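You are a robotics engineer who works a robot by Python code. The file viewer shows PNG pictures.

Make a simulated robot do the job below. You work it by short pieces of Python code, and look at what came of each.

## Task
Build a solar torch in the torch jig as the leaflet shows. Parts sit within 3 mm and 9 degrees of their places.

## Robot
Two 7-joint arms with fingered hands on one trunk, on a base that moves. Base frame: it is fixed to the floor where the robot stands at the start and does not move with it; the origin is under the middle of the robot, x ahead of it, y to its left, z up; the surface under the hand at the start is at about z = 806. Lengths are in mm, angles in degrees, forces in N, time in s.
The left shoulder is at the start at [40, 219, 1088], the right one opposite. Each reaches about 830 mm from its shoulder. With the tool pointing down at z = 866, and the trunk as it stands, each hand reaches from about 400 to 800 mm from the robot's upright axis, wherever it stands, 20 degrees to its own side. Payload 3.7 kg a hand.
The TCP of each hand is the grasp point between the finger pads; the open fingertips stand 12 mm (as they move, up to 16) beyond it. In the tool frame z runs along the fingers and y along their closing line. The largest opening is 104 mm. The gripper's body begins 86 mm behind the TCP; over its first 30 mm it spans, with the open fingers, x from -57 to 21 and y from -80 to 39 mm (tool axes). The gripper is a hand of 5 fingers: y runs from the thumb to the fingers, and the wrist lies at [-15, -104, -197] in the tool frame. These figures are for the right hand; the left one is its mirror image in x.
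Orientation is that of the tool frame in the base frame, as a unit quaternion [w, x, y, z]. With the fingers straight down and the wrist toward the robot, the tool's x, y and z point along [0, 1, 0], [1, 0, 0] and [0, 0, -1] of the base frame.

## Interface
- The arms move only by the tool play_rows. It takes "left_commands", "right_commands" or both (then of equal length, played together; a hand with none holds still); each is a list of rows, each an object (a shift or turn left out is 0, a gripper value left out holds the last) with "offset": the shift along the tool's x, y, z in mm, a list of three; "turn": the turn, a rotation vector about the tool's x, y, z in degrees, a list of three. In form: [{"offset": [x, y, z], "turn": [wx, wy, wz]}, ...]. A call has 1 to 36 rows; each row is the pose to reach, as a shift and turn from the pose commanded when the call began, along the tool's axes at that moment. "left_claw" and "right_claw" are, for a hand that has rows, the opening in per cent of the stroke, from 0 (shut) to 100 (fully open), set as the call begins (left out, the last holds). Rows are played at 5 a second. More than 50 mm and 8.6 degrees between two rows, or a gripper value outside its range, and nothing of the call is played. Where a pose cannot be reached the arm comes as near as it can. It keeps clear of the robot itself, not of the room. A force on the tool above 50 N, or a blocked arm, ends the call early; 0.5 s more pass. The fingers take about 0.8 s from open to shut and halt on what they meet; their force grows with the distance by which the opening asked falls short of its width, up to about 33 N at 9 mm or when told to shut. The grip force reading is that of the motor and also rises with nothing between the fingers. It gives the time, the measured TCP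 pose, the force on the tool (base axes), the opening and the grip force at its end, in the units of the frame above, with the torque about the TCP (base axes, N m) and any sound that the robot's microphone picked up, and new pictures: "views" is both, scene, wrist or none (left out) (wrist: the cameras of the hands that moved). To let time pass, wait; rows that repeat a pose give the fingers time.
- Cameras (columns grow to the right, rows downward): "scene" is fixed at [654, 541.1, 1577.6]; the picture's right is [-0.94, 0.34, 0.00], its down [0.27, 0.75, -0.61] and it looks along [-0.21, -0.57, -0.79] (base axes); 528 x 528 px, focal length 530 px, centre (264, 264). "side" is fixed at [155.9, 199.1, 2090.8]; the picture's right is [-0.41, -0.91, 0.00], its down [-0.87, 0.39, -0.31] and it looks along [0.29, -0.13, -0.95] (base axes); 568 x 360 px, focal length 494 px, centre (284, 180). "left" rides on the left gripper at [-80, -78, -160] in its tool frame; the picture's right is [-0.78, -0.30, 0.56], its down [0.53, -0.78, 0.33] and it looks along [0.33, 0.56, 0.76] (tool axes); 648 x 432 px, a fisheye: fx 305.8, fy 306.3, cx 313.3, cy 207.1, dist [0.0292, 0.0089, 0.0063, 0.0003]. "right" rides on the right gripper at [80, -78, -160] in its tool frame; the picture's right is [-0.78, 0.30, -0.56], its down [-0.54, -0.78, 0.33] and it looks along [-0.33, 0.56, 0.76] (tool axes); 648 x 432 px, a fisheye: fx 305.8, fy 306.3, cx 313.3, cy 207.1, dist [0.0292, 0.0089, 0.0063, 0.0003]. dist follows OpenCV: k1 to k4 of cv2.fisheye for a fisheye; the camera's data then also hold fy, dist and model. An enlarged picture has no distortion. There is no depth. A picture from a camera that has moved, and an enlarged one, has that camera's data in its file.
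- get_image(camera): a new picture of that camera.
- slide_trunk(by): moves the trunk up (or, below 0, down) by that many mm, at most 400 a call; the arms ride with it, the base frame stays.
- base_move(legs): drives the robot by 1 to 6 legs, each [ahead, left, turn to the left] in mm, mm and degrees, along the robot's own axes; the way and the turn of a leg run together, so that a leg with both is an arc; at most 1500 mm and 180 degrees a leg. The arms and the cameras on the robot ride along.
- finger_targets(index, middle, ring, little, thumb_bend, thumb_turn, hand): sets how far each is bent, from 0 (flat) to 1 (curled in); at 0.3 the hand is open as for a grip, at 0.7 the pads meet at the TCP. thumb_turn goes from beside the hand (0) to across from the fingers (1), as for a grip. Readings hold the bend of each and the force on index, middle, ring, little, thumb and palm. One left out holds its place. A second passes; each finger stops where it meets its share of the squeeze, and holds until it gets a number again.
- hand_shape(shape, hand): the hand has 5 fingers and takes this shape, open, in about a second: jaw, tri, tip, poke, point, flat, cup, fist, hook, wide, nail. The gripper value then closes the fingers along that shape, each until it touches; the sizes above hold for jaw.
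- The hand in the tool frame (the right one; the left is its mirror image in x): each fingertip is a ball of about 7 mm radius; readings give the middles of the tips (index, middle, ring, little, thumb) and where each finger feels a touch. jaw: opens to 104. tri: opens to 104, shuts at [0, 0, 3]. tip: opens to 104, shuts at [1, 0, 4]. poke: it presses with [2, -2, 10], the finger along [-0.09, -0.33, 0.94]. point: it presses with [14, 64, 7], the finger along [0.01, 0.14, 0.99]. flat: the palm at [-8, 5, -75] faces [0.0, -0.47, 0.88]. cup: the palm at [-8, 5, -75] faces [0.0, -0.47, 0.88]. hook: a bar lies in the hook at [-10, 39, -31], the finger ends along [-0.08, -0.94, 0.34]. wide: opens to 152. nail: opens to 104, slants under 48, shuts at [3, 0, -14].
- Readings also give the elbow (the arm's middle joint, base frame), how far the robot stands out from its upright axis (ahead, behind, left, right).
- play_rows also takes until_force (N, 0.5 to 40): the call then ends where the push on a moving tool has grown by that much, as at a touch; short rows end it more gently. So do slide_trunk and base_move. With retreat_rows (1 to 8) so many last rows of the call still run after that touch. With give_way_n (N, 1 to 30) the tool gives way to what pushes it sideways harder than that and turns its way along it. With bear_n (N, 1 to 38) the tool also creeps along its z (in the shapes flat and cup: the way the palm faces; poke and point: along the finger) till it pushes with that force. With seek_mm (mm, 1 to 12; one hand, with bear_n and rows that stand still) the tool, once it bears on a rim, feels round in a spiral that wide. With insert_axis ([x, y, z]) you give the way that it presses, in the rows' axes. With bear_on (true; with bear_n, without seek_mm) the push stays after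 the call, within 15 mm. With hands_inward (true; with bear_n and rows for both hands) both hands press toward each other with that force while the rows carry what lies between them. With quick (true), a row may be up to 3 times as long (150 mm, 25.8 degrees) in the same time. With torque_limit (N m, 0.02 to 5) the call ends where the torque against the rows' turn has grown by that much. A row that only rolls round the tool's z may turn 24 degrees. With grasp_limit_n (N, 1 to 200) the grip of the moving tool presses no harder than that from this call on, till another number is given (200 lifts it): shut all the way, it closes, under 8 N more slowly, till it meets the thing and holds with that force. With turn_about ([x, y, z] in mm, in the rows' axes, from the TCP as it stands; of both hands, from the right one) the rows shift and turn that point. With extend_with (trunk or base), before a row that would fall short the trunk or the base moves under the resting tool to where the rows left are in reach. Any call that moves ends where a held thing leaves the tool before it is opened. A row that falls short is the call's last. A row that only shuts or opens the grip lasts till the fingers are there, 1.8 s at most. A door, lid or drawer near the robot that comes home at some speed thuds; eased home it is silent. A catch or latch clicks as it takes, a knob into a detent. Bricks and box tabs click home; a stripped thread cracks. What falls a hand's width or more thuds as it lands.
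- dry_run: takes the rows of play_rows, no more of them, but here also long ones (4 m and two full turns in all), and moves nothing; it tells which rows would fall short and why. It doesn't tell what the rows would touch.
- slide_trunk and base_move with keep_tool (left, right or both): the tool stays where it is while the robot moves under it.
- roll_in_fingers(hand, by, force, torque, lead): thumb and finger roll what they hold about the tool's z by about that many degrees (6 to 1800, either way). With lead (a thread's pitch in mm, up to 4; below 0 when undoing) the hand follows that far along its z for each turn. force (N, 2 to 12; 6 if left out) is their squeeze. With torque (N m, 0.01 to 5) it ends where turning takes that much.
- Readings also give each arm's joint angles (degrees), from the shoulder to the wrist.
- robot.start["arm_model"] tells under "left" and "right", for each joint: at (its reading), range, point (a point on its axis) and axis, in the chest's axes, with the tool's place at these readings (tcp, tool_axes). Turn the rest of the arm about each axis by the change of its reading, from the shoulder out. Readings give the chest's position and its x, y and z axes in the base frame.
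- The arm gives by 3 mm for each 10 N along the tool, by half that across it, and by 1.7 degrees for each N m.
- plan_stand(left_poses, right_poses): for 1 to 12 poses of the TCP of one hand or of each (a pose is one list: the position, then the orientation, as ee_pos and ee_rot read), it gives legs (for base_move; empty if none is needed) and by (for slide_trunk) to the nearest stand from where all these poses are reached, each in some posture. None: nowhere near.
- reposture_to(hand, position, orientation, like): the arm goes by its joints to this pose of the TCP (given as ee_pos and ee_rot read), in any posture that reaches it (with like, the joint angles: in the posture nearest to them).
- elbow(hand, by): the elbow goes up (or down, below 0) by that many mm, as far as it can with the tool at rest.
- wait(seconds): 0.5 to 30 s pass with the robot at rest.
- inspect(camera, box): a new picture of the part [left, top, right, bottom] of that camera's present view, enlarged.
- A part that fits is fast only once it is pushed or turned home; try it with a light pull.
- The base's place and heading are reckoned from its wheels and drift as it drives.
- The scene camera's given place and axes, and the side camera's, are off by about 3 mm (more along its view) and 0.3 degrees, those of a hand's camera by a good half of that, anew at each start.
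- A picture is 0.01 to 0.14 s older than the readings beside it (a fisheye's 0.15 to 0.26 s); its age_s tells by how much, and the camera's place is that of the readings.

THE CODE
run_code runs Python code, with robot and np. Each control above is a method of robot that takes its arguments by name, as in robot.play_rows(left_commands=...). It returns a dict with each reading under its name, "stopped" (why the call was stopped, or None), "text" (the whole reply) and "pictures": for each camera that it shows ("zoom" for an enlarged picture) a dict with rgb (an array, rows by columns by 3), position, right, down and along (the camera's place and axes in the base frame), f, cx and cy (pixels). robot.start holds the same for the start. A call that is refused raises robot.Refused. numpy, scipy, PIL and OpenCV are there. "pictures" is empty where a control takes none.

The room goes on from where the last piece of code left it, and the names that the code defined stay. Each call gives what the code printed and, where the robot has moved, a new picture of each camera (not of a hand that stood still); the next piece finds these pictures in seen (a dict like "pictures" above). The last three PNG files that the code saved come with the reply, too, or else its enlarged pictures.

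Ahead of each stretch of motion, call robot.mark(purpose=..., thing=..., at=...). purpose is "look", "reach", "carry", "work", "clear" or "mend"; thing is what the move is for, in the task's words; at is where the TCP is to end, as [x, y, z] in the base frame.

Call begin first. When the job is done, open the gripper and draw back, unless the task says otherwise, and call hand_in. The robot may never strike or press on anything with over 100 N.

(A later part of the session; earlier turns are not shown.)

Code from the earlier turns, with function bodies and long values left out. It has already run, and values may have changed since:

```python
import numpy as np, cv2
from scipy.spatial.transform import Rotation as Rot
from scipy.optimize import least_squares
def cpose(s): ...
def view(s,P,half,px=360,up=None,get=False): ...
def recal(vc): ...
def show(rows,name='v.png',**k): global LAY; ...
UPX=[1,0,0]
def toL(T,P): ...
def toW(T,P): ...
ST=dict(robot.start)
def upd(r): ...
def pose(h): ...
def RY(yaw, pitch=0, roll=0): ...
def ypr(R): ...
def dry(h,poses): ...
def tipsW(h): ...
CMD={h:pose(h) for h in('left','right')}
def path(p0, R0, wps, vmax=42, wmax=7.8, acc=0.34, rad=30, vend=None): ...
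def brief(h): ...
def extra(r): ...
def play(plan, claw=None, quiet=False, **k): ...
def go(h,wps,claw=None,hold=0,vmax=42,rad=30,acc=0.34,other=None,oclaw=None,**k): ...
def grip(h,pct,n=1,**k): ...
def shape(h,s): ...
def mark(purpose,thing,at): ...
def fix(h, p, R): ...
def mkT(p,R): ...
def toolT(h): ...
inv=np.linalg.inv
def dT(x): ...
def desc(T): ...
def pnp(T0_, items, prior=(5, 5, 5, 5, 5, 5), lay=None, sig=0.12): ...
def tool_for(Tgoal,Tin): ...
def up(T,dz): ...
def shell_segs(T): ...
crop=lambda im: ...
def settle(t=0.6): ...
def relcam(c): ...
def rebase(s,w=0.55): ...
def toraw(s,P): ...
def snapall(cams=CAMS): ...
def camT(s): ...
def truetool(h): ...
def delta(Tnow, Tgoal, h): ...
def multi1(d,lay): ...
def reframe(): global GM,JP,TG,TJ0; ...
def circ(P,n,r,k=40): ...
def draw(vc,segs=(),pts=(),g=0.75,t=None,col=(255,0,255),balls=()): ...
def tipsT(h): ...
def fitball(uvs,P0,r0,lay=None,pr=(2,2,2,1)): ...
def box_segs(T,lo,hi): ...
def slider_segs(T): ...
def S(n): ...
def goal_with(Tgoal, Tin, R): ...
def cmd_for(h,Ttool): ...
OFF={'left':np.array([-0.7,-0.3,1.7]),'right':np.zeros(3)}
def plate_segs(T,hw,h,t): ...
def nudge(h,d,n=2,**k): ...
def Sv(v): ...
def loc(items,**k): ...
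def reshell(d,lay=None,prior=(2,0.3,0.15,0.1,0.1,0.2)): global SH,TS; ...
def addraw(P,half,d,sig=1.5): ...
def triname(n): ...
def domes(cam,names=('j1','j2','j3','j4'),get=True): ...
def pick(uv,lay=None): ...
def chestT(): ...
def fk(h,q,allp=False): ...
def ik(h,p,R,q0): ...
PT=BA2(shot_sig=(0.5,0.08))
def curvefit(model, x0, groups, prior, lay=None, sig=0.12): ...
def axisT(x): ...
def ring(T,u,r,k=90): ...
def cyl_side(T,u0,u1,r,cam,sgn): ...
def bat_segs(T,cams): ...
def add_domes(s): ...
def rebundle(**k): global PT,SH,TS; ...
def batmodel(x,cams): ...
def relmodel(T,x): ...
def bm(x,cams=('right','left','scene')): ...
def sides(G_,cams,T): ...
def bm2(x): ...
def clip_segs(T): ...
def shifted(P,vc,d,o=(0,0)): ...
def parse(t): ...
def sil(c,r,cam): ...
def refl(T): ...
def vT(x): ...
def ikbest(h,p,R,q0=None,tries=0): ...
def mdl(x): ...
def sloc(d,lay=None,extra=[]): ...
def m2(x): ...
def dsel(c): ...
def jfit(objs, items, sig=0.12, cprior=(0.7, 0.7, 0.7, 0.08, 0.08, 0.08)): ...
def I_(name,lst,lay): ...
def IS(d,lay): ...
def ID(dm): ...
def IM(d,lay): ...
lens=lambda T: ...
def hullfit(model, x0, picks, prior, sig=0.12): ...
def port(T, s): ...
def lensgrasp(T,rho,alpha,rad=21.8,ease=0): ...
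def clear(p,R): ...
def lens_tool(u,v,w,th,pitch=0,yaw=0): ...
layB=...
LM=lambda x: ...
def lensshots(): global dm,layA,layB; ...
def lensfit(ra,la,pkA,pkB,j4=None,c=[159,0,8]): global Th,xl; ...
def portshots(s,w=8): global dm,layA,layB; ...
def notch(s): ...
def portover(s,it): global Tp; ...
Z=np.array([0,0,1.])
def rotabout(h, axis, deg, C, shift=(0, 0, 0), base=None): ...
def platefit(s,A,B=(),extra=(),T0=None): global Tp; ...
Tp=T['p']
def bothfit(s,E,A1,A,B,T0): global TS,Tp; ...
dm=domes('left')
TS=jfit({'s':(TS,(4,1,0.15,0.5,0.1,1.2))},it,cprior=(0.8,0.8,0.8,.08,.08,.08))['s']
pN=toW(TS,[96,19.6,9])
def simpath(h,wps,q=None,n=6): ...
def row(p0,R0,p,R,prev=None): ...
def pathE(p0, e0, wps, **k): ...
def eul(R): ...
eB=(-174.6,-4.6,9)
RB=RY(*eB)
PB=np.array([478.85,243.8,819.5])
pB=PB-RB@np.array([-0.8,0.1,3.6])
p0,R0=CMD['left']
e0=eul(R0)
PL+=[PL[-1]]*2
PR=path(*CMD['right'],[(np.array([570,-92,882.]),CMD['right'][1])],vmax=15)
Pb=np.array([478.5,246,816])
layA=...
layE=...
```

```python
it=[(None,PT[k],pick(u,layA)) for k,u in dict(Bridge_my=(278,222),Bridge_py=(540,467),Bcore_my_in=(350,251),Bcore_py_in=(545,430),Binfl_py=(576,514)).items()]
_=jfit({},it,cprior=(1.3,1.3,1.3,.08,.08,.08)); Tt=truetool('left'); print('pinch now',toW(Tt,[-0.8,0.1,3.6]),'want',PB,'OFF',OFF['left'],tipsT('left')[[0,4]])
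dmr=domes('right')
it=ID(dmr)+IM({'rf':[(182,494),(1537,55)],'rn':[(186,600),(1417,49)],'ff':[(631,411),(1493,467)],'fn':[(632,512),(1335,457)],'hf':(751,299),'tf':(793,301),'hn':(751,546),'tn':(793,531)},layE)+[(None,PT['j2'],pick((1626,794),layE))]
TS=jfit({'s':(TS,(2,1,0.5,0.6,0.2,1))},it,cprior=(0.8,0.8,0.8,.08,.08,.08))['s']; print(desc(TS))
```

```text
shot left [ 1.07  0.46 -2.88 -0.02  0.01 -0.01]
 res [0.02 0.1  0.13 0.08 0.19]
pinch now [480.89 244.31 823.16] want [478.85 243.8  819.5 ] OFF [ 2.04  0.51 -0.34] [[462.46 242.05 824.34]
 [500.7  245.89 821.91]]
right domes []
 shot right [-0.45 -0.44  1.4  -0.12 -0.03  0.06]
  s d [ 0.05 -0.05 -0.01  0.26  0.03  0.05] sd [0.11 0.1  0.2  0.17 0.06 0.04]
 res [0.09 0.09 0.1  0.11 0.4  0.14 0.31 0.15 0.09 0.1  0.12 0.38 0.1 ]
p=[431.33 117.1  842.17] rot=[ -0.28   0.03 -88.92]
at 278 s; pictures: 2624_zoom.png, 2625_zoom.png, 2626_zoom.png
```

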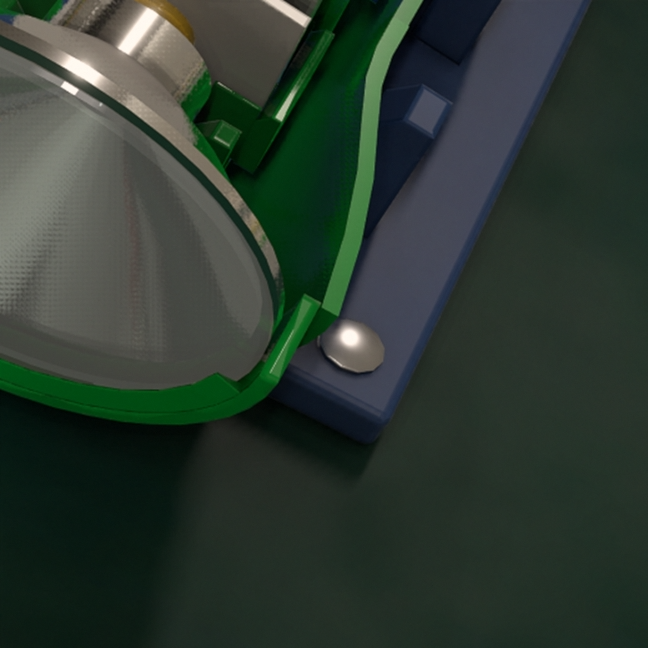

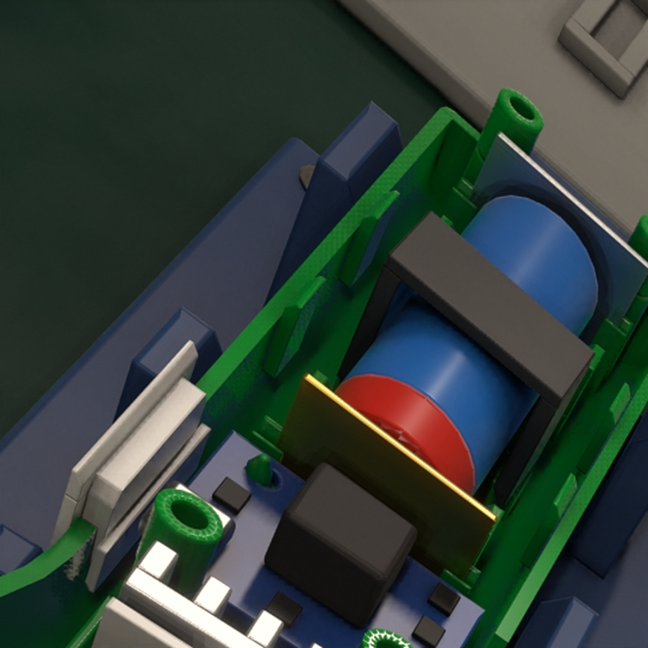

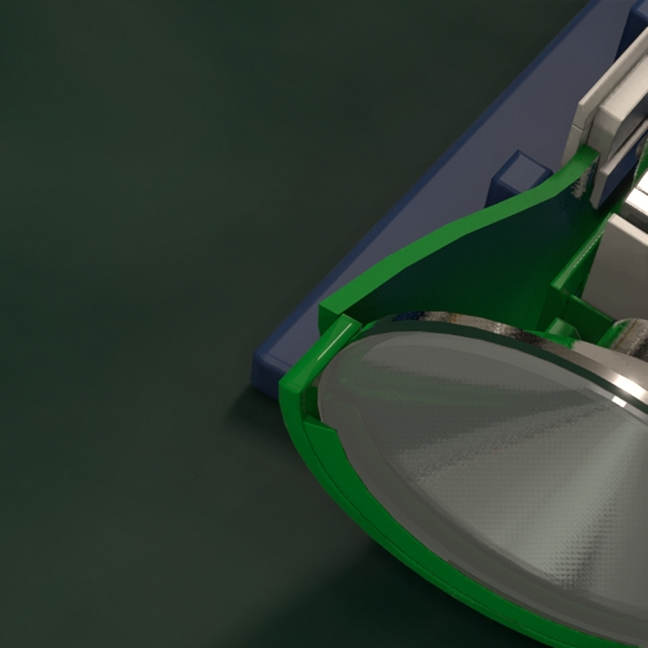

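```python
layC=show([[view('right',Pb+[0,0,6],35,900,Z,get=True)]],'a.png',pts=[PT[k] for k in PT if k.startswith('B') and '_' in k],balls=[(tipsT('left')[0],6.7),(tipsT('left')[4],8.1)])
```

```text
at 278 s; pictures: a.png
```

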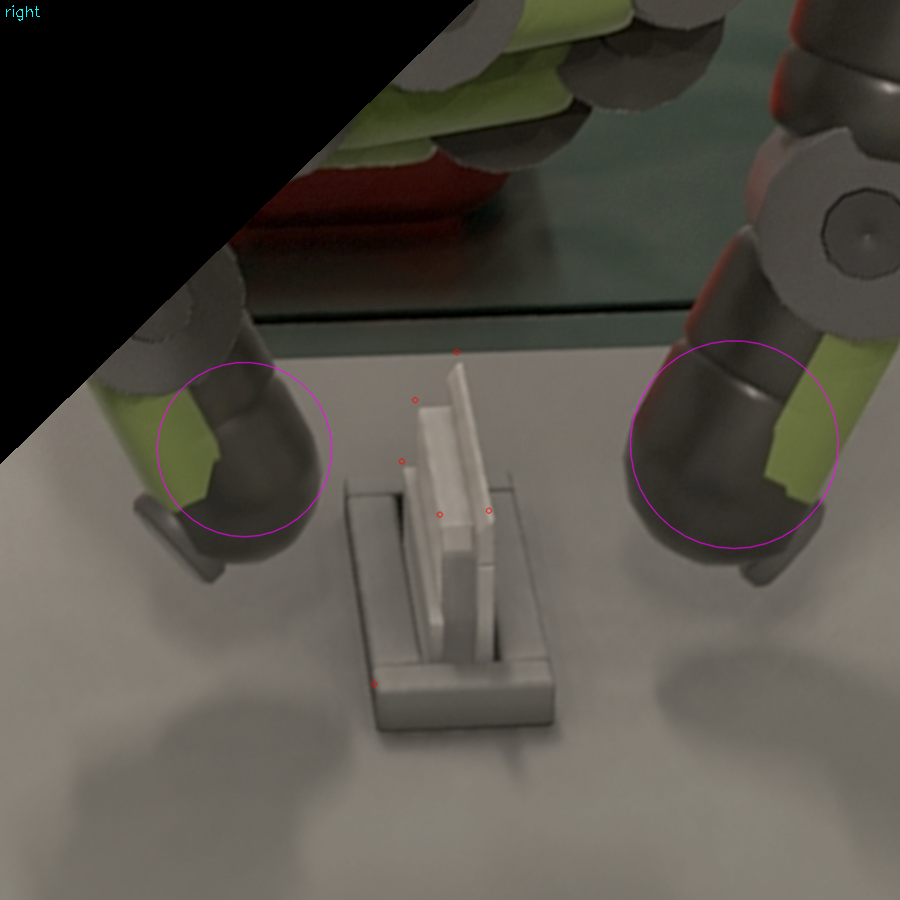

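```python
p0,R0=CMD['left']; pg=p0+np.array([-1.2,0,-2.3])
r=play({'left':[(p0+(pg-p0)*0.6,R0),(pg,R0),(pg,R0)]},{'left':10},until_force=4)
r=grip('left',0,grasp_limit_n=5)
snapall(('left','right'))
layA=show([[view('left',Pb,28,800,Z,get=True),view('right',Pb+[0,0,6],30,800,Z,get=True)]],'a.png')
```

```text
left p=[479.5 241.4 825.4] ypr=[-174.75   -4.56    9.13] F=[ 0.2 -0.7 -0.1] gap=12.1 grip=0.0 ff=[0.0, 0.0, 0.0, 0.0, 0.0, 0.1] err [ 1.44 -2.21  0.54]
  t 279.3 stopped: None | left joints allow a turn about the tool's z of: [20.0, -130.0]
left p=[479.4 241.3 825.4] ypr=[-174.75   -4.56    9.13] F=[-0.6  0.3  0.7] gap=0.0 grip=4.4 ff=[4.8, 0.0, 0.1, 0.0, 5.0, 0.0] err [ 1.34 -2.31  0.54]
  t 280.6 stopped: None | left_mean force: [-0.3, 0.1, 0.22] | left_touch: [[-1.2, 1.9, 4.6], -, -, -, [0.2, -2.5, 3.8]] | right_mean force: [-0.02, 0.13, 0.21] | left joints allow a turn about the tool's z of: [20.0, -130.0]
at 281 s; pictures: scene, left, side, a.png
```

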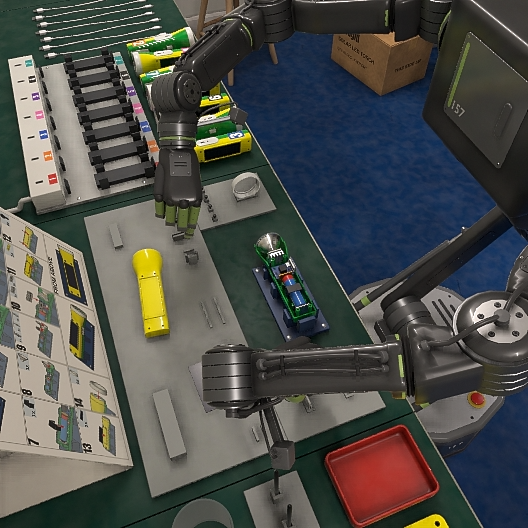

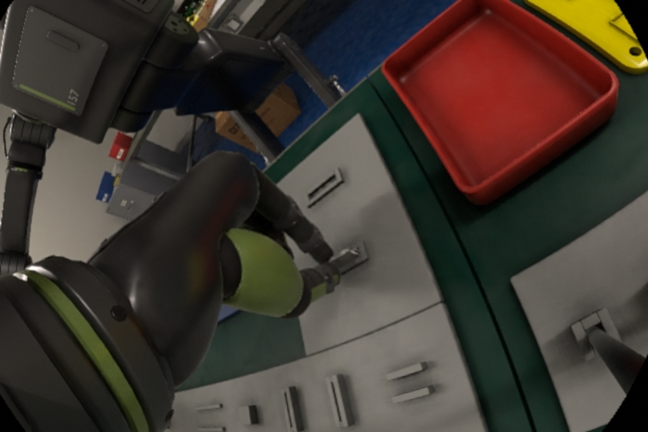

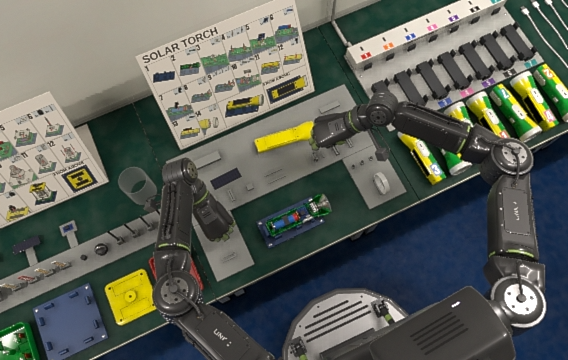

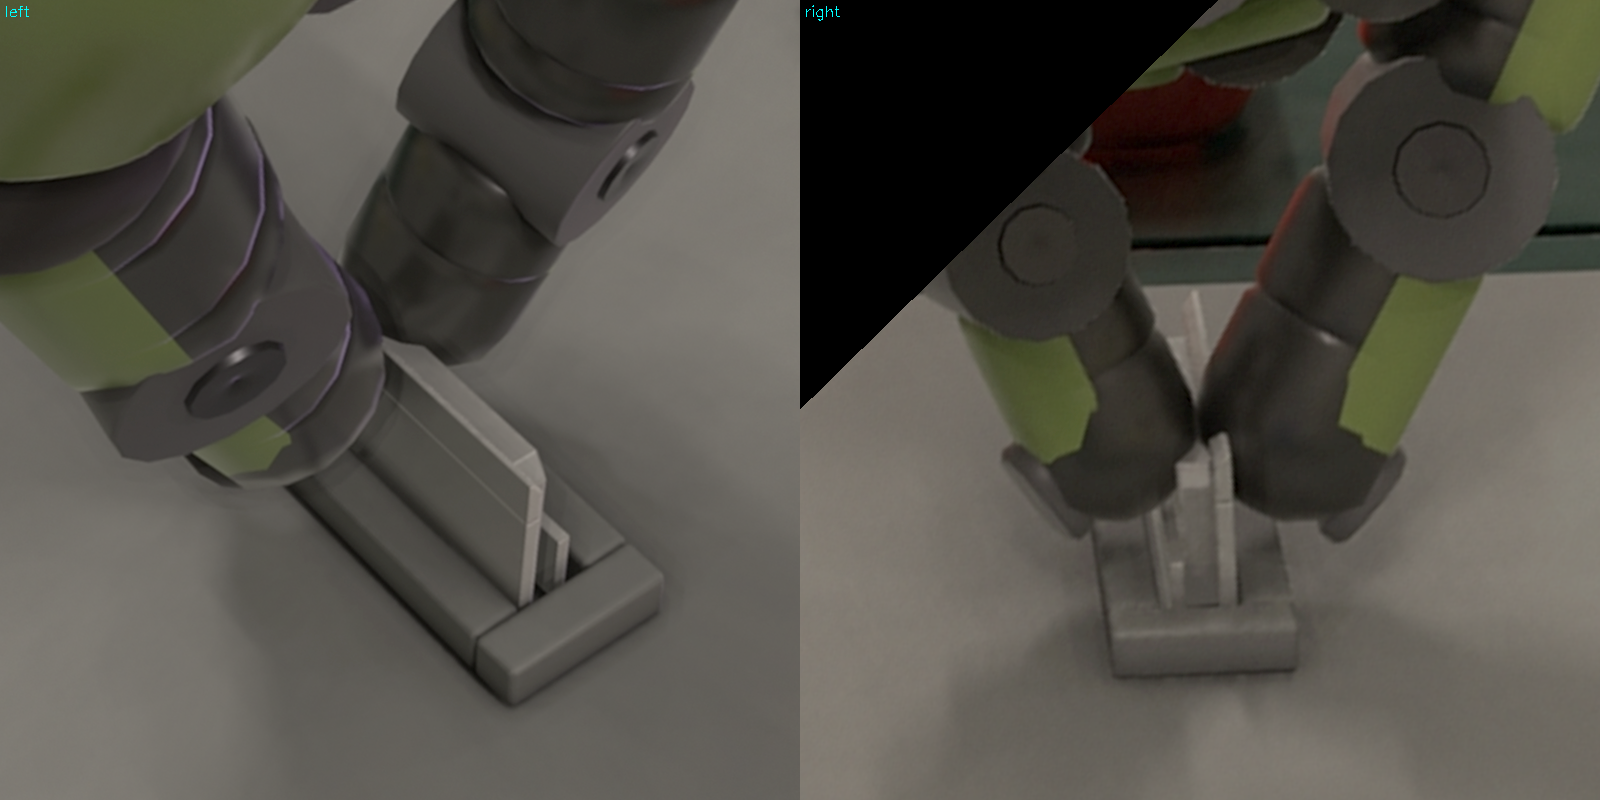

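```python
Tb=mkT([478.1,247.85,820.65],Rot.from_euler('z',-88.3,degrees=True).as_matrix())
Ttool=mkT(CMD['left'][0]+[1.25,0,-1.2],CMD['left'][1])
Tin_a=inv(Ttool)@Tb; print(desc(Tin_a))
Tg=TS@mkT([95.75,19.6,18.5],np.eye(3)); pl,Rl=tool_for(Tg,Tin_a); pl=pl-np.array([0.7,0,-0.8]); print(pl,ypr(Rl))
p0,R0=CMD['left']; mark('carry','blank port plate',pl)
r=go('left',[(p0+[0,0,22],R0,9),(p0+[-6,-45,68],Rl),(pl+[2,25,28],Rl),(pl+[0,0,10],Rl,12),(pl,Rl,5)],rad=[10,35,20,6],hold=2)
def portshots(s,w=8):
    global dm,layA,layB
    snapall(); dm=domes('right')+domes('left'); C=toW(TS,[96,19.6*s,w]); Z=np.array([0,0,1.])
    layA=show([[view('left',C,26,900,Z,get=True),view('right',C,26,900,Z,get=True)]],'a.png')
    layB=show([[view('scene',C,30,650,UPX,get=True),view('side',C,30,650,UPX,get=True)]],'b.png')
portshots(1)
```

```text
p=[-4.76  0.57  2.35] rot=[-175.04   -6.21  -14.  ]
[453.26  17.54 864.68] [-175.24   -4.8     9.14]
left p=[451.9  18.5 863.1] ypr=[-175.27   -4.7     9.63] F=[ 0.1 -1.   0. ] gap=0.0 grip=4.5 ff=[4.4, 0.0, 0.1, 0.1, 4.8, 0.1] err [-1.36  0.96 -1.58]
  t 284.4 stopped: None | left_mean force: [-0.28, 0.0, -0.12] | left_touch: [[-1.4, 1.9, 4.8], -, -, -, [-0.7, -1.5, 3.5]] | right_mean force: [0.12, -0.1, 0.23] | left joints allow a turn about the tool's z of: [50.0, -110.0]
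right domes []
left domes [('j1', [-1.45, 1.39])]
at 284 s; pictures: scene, left, side, a.png, b.png
```

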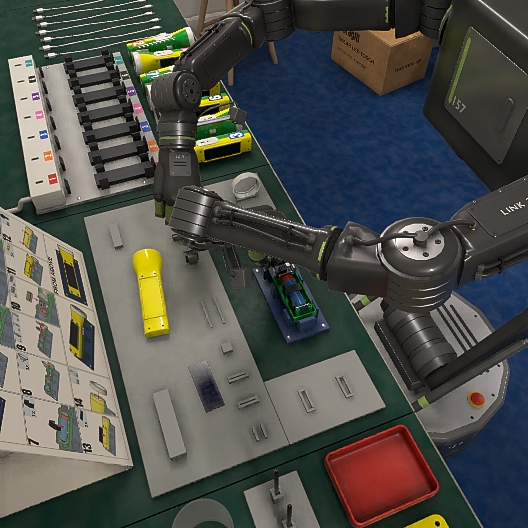

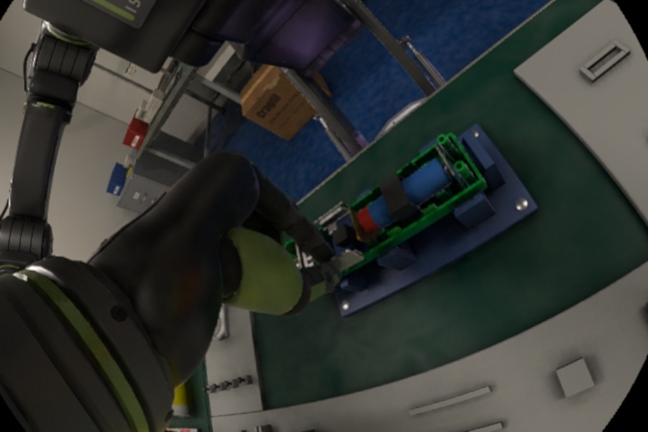

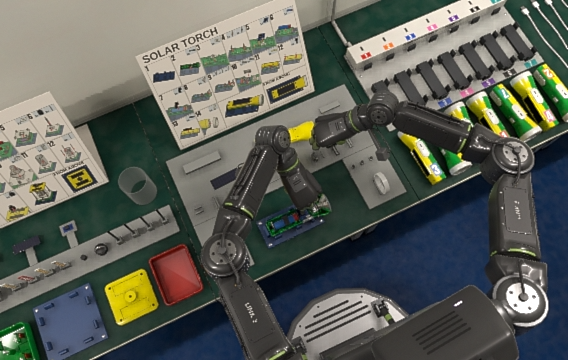

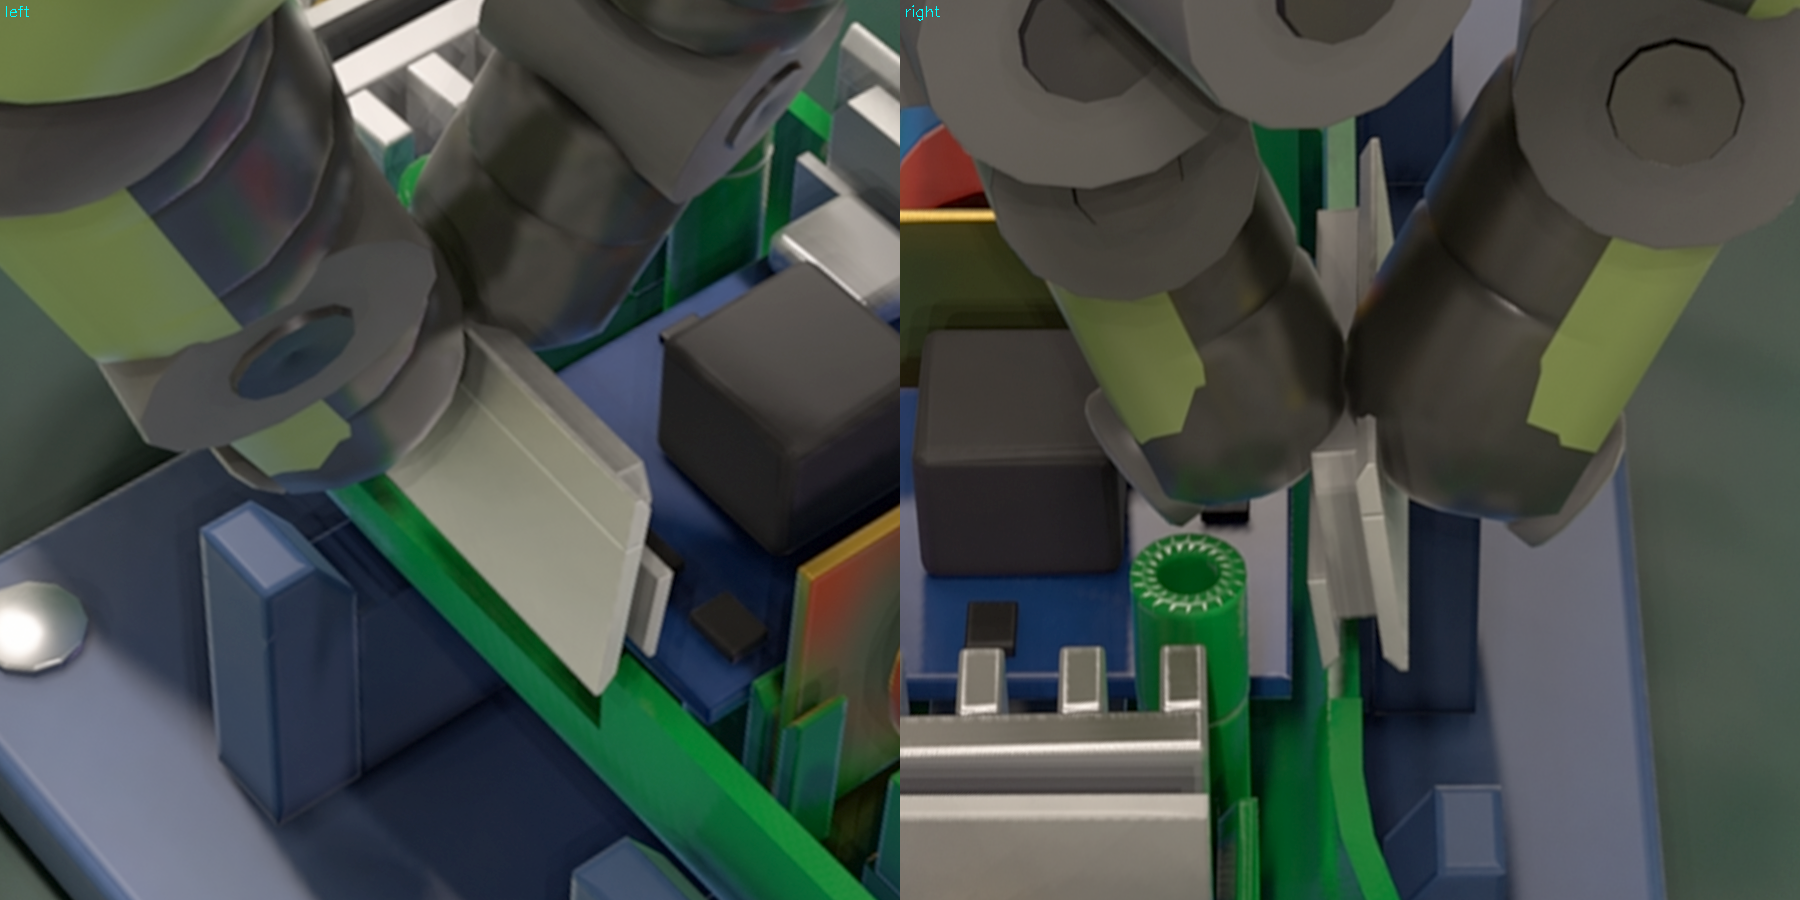

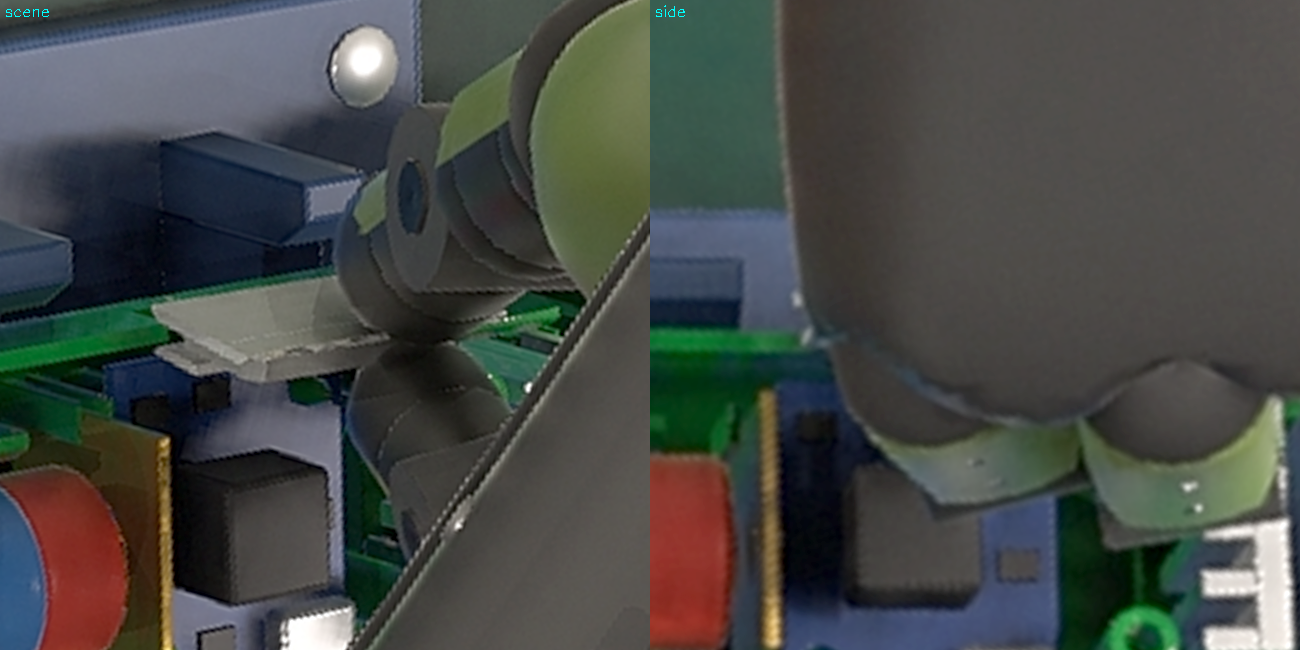

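```python
def platefit(s,A,B=(),extra=(),T0=None,cp=1.0):
    global Tp
    it=ID(dm)+list(extra)+I_('p',A,layA)+I_('p',B,layB)
    T=jfit({'p':(Tp if T0 is None else T0,(3,3,3,10,10,5))},it,cprior=(cp,cp,cp,.08,.08,.08)); Tp=T['p']
    print('plate',desc(inv(TS)@Tp)); print('tips',toL(TS,tipsT('left')[[0,4]]),'in plate',toL(Tp,tipsT('left')[[0,4]]))
    print('core bottom front, rear',toL(TS,toW(Tp,np.array([[12,0,-12.2],[-12,0,-12.2]]))))
    show([[recal(l[2]) for l in layA]],'a.png',segs=port(Tp,s)+notch(s))
ex=IS({'ff':(1188,571),'nff':(1361,700)},layA)+[(None,PT['j2'],pick((37,626),layA)),(None,toW(TS,[83.4,20.4,-6.4]),pick((599,727),layA))]
platefit(1,[([14.5,2.4,2.2],(1376,460)),([14.5,2.3,-13.3],(1406,670)),([-14.5,2.3,2.2],(1376,138)),([14,-1.8,-6.95],(1316,580)),([14,-2.2,-13.3],(1324,668)),
([-14.5,2.4,2.2],(637,501)),([-14.5,2.3,-13.3],(598,694)),([-14,-2.3,-6.95],(673,572)),([-14,-2.2,-13.3],(653,655))],
[([-14.5,2.3,-13.3],(152,308)),([-14.5,2.4,2.2],(238,363)),([-14,-2.2,-13.3],(155,351)),([-14,-2.3,-6.95],(197,375))],ex,TS@mkT([95.5,19,17],Rot.from_euler('x',8,degrees=True).as_matrix()))
```

```text
shot left [ 0.79  0.67  1.14 -0.34 -0.08  0.1 ]
 shot right [-0.16 -0.44  0.95  0.03  0.   -0.05]
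  p d [-1.02 -0.17 -0.74 -1.17 -1.54  0.03] sd [0.08 0.1  0.1  0.37 0.38 0.25]
 res [0.16 0.14 0.07 0.65 0.42 0.15 0.14 0.28 0.26 0.05 0.12 0.26 0.27 0.28 0.24 1.01 0.05 0.41]
plate p=[94.48 18.93 16.24] rot=[ 6.83 -1.54 -0.08]
tips [[ 99.99  12.59  16.66]
 [100.62  27.21  16.76]] in plate [[ 5.54 -6.25  1.03]
 [ 6.12  8.28 -0.64]]
core bottom front, rear [[106.8   20.35   4.45]
 [ 82.81  20.42   3.81]]
at 284 s; pictures: a.png
```

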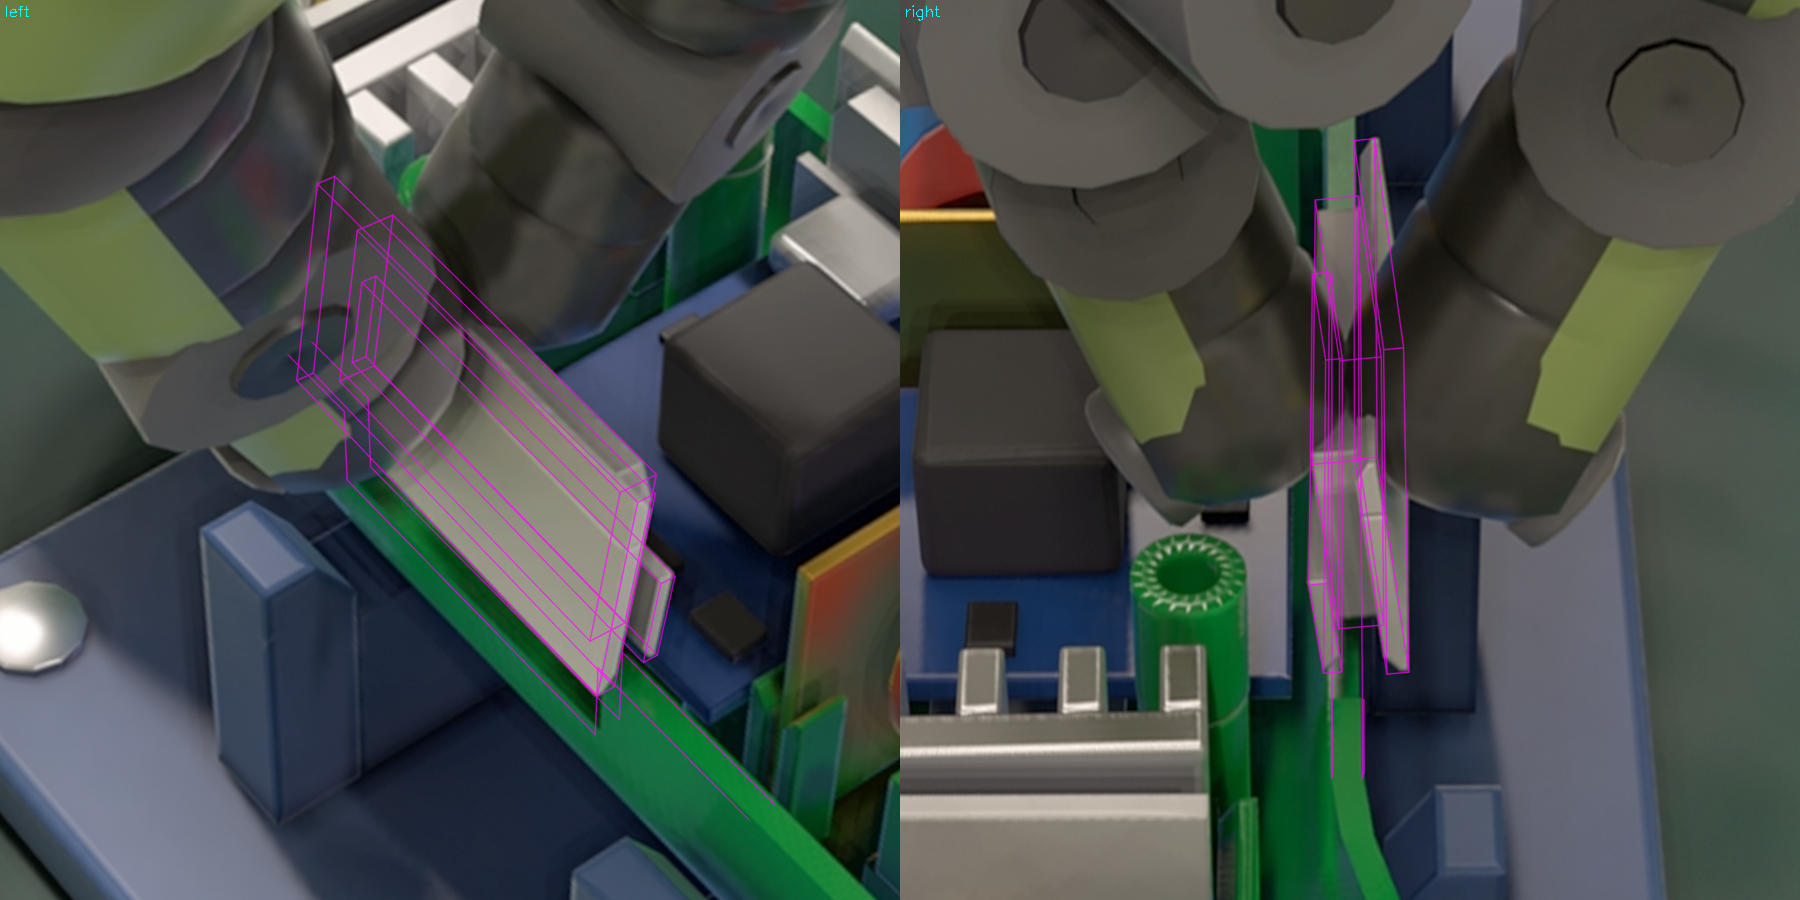

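```python
Tin_a=inv(truetool('left'))@Tp
Tg=TS@mkT([95.45,19.6,15.0],Rot.from_rotvec([0,-1.2,0],degrees=True).as_matrix()); p,R=delta(Tp,Tg,'left'); print(ypr(R),dry('left',[(p,R),(p-[0,0,8],R)])[:30])
mark('carry','blank port plate',p-[0,0,6])
r=go('left',[(p,R)],hold=3,until_force=3)
portshots(1)
```

```text
[-175.13  -11.58    8.33] every row is in reach
left fin
left p=[453.8  16.9 863.2] ypr=[-175.46  -11.31    8.58] F=[ 1.2 -0.4 -0.8] gap=0.0 grip=4.7 ff=[4.5, 0.1, 0.0, 0.0, 4.6, 0.1] err [-0.59  0.33 -0.11]
  t 286.0 stopped: None | left_mean force: [0.41, 0.22, -0.33] | left_touch: [[-1.1, 2.4, 4.3], -, -, -, [-1.1, -1.6, 4.1]] | right_mean force: [0.34, 0.08, -0.38] | left joints allow a turn about the tool's z of: [40.0, -120.0]
right domes []
left domes [('j1', [-0.46, 0.2])]
at 286 s; pictures: scene, left, side, a.png, b.png
```

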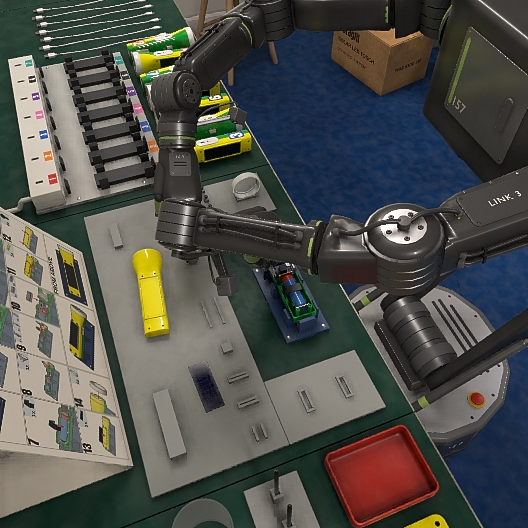

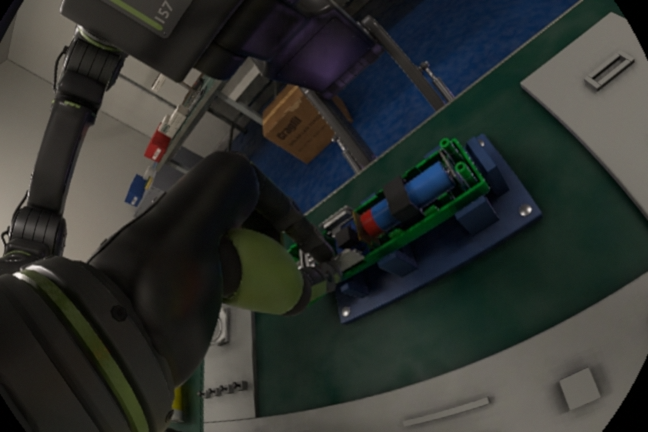

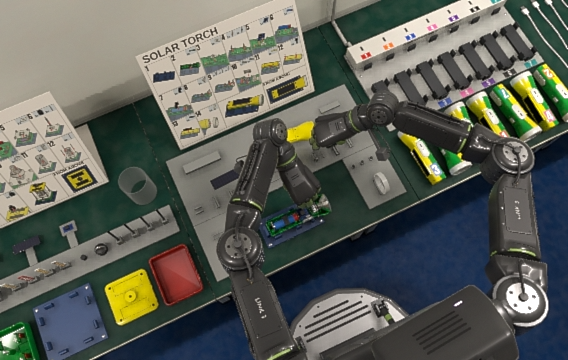

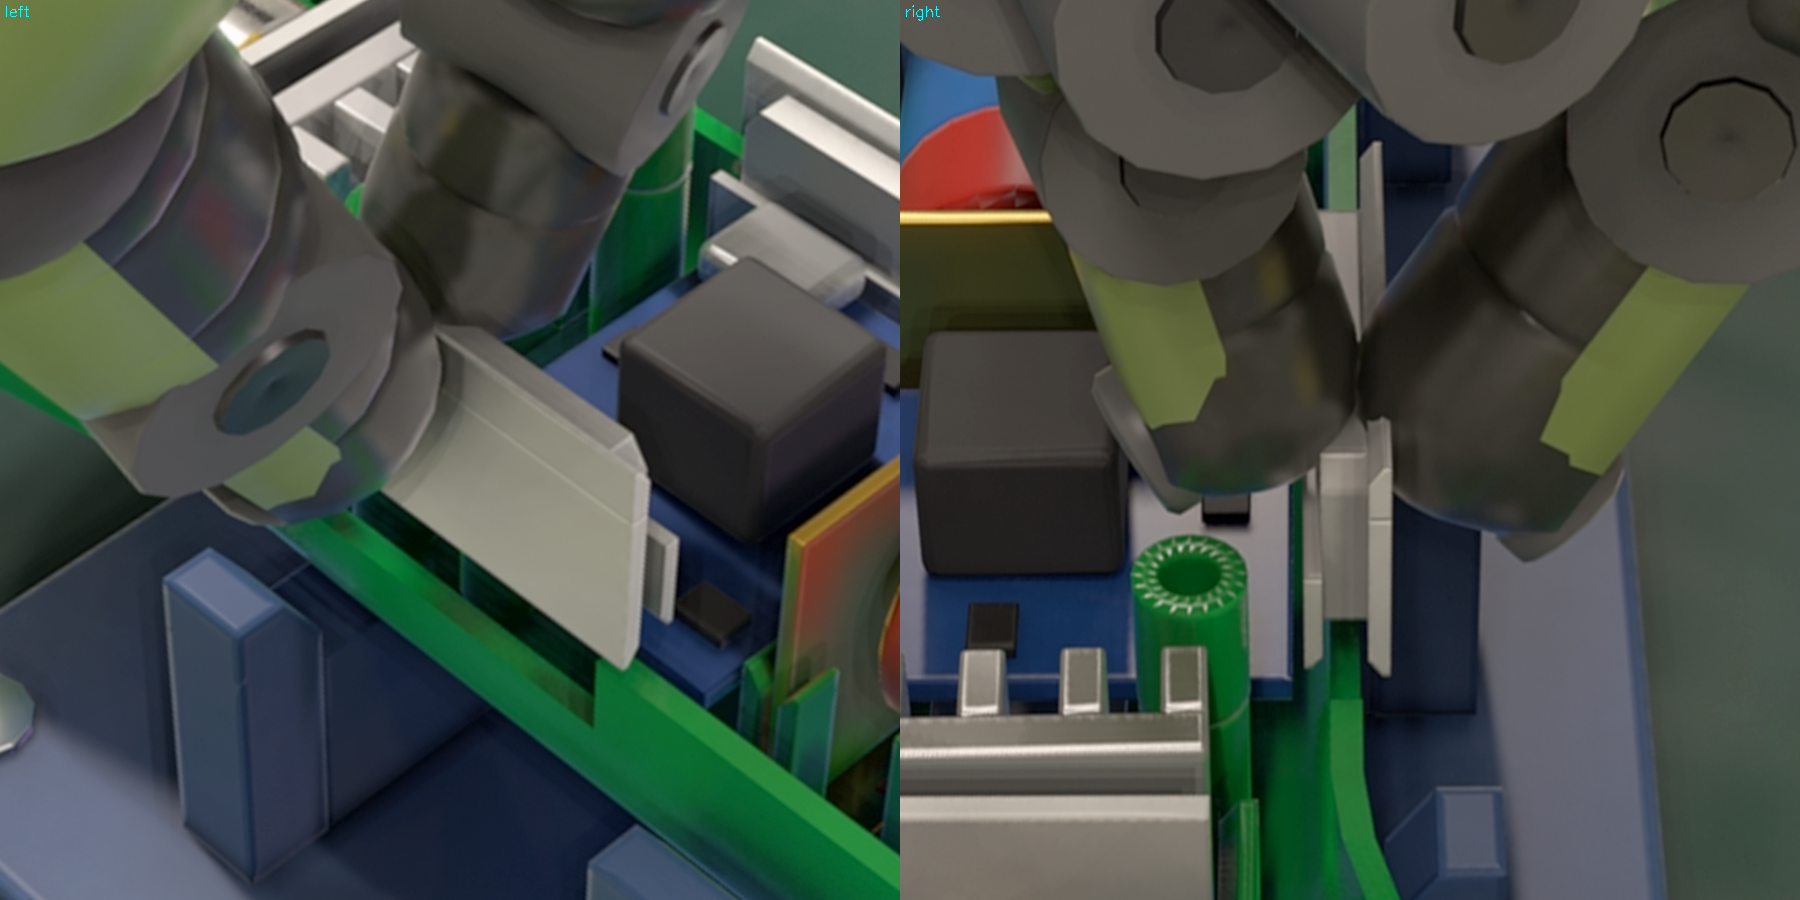

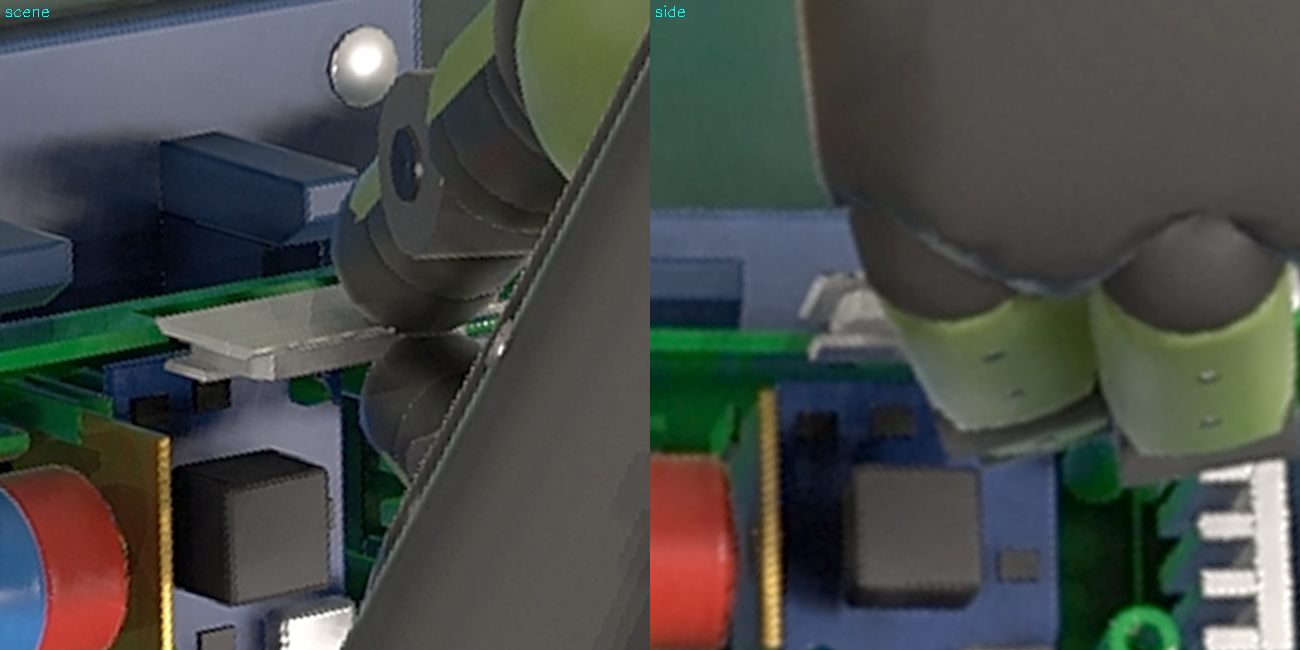

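```python
ex=IS({'ff':(1189,572),'nff':(1362,701),'nfr':(596,657)},layA)+[(None,toW(TS,[83.4,20.4,-6.4]),pick((593,727),layA))]
platefit(1,[([14.5,2.4,2.2],(1389,467)),([14.5,2.3,-13.3],(1389,675)),([-14.5,2.3,2.2],(1379,142)),([14,-1.8,-6.95],(1313,581)),([14,-2.2,-13.3],(1306,668)),
([-14.5,2.4,2.2],(637,477)),([-14.5,2.3,-13.3],(622,669)),([-14,-2.3,-6.95],(678,537)),([-14,-2.2,-13.3],(674,620))],
[([-14.5,2.3,-13.3],(159,319)),([-14.5,2.4,2.2],(250,355)),([-14,-2.2,-13.3],(166,367)),([-14,-2.3,-6.95],(203,382)),([-14.5,2.4,2.2],(817,277)),([-14,-1.8,-6.95],(814,342))],ex,TS@mkT([95.2,19.5,16],np.eye(3)))
show([[recal(l[2]) for l in layB]],'b.png',segs=port(Tp,1)+notch(1)); None
```

```text
shot left [ 0.18  0.43  0.72 -0.04  0.02 -0.04]
 shot right [ 0.2  -0.25  0.28  0.02  0.   -0.03]
  p d [-0.45 -0.27  0.65  0.53 -1.1   0.63] sd [0.07 0.07 0.1  0.33 0.34 0.21]
 res [0.06 0.14 0.04 0.28 0.45 0.21 0.14 0.11 0.17 0.07 0.32 0.31 0.18 0.24 0.31 0.35 0.41 0.31 0.25 0.15]
plate p=[94.75 19.23 16.65] rot=[ 0.53 -1.1   0.63]
tips [[100.63  12.9   17.24]
 [100.47  27.01  15.81]] in plate [[ 5.82 -6.39  0.54]
 [ 5.78  7.7  -1.02]]
core bottom front, rear [[106.98  19.48   4.68]
 [ 82.99  19.22   4.22]]
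at 286 s; pictures: a.png, b.png
```

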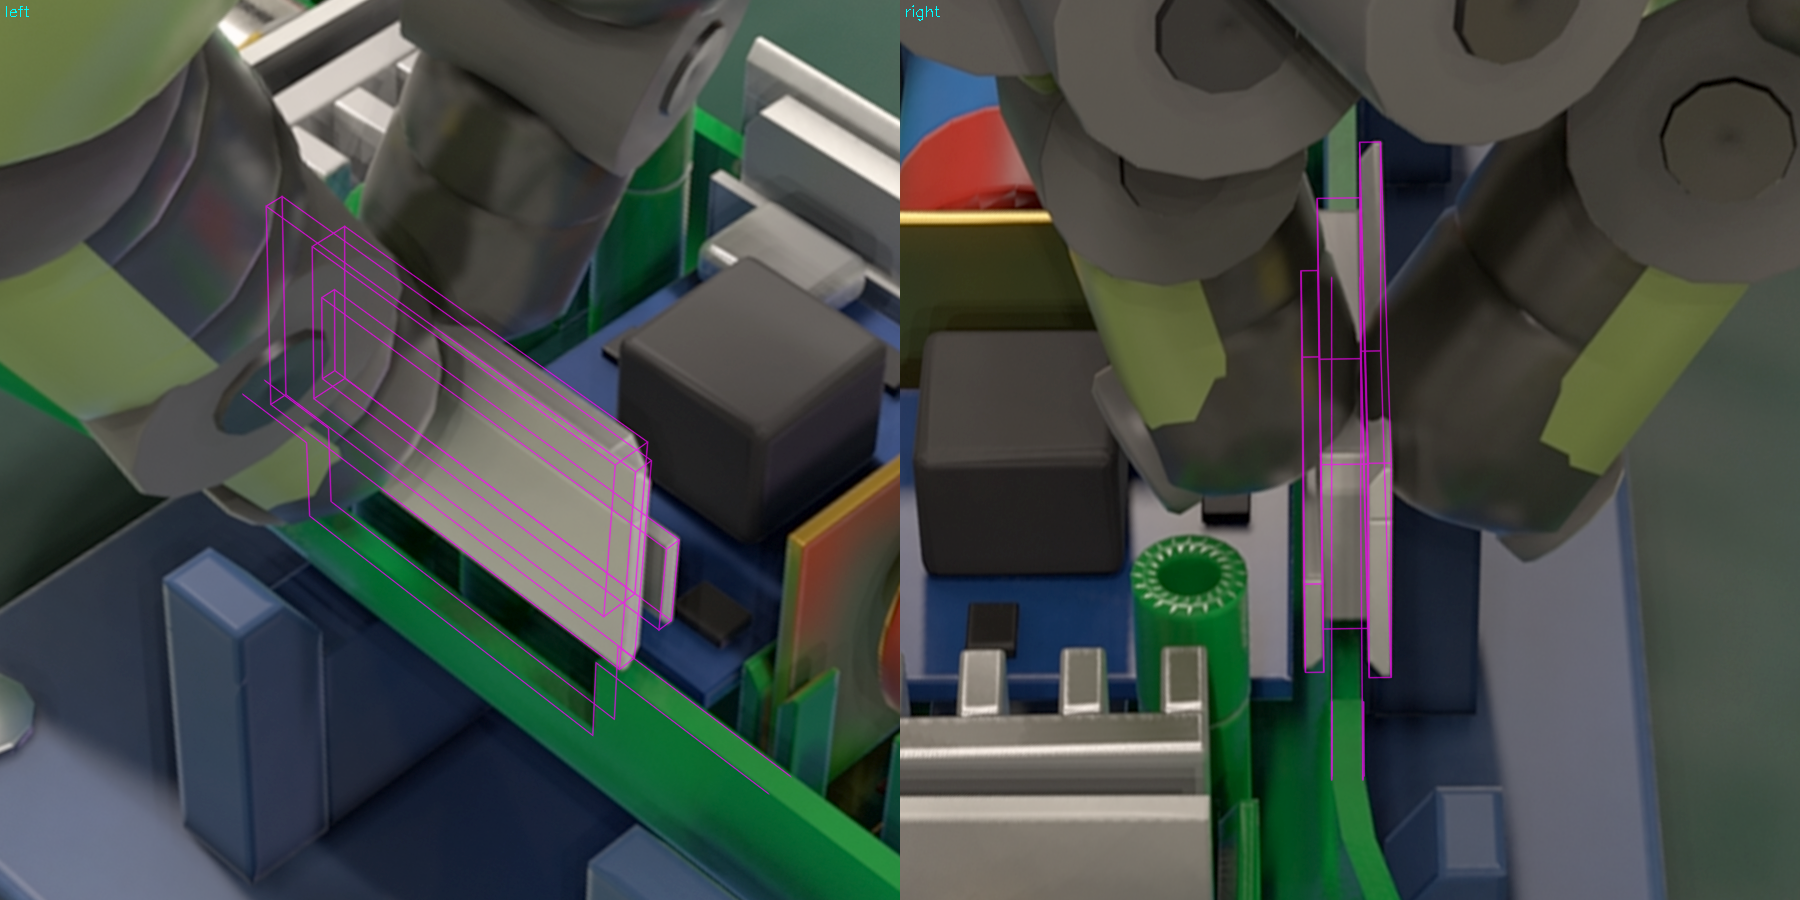

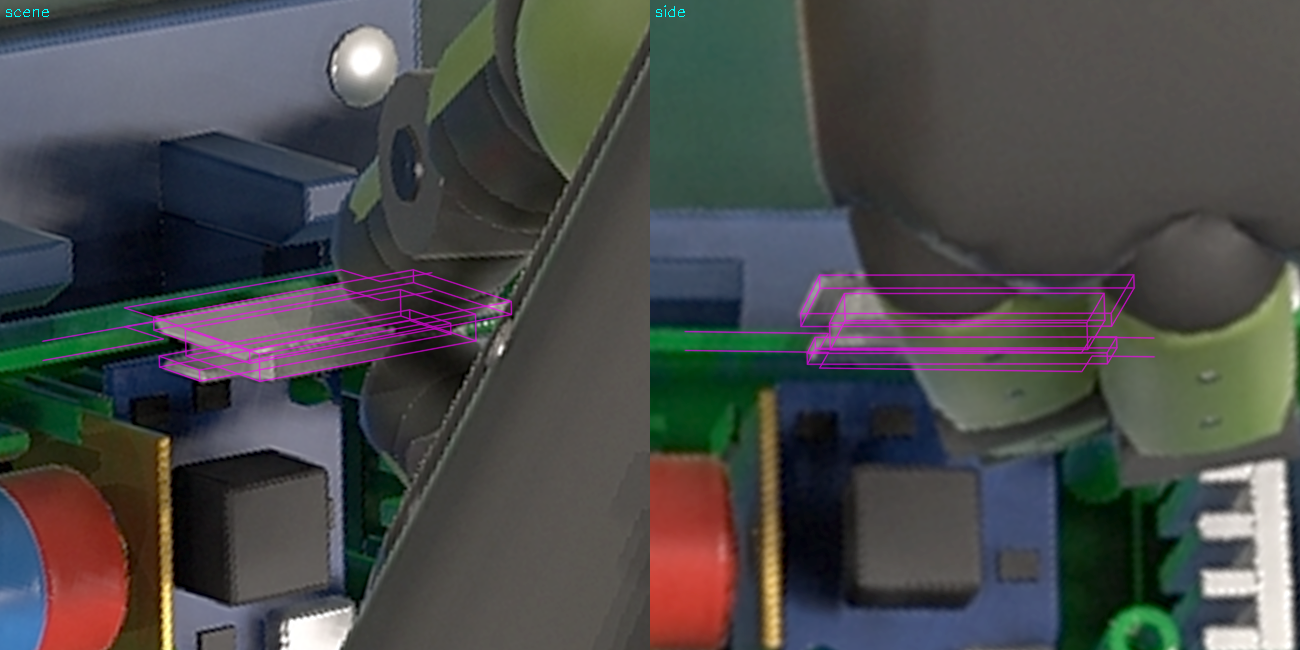

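```python
r=nudge('left',Sv([0.4,0.2,-2.9]),n=3,until_force=2.5)
portshots(1)
```

```text
left p=[454.2  16.8 859.3] ypr=[-175.46  -11.31    8.58] F=[-0.4  0.1  0.1] gap=0.0 grip=5.1 ff=[4.7, 0.1, 0.0, 0.0, 4.8, 0.0] err [-0.39  0.64 -1.11]
  t 287.0 stopped: None | left_touch: [[-0.8, 2.4, 4.5], -, -, -, [-0.6, -2.1, 3.4]] | left joints allow a turn about the tool's z of: [40.0, -120.0]
right domes []
left domes [('j1', [-0.75, 0.31])]
at 287 s; pictures: scene, side, a.png, b.png
```

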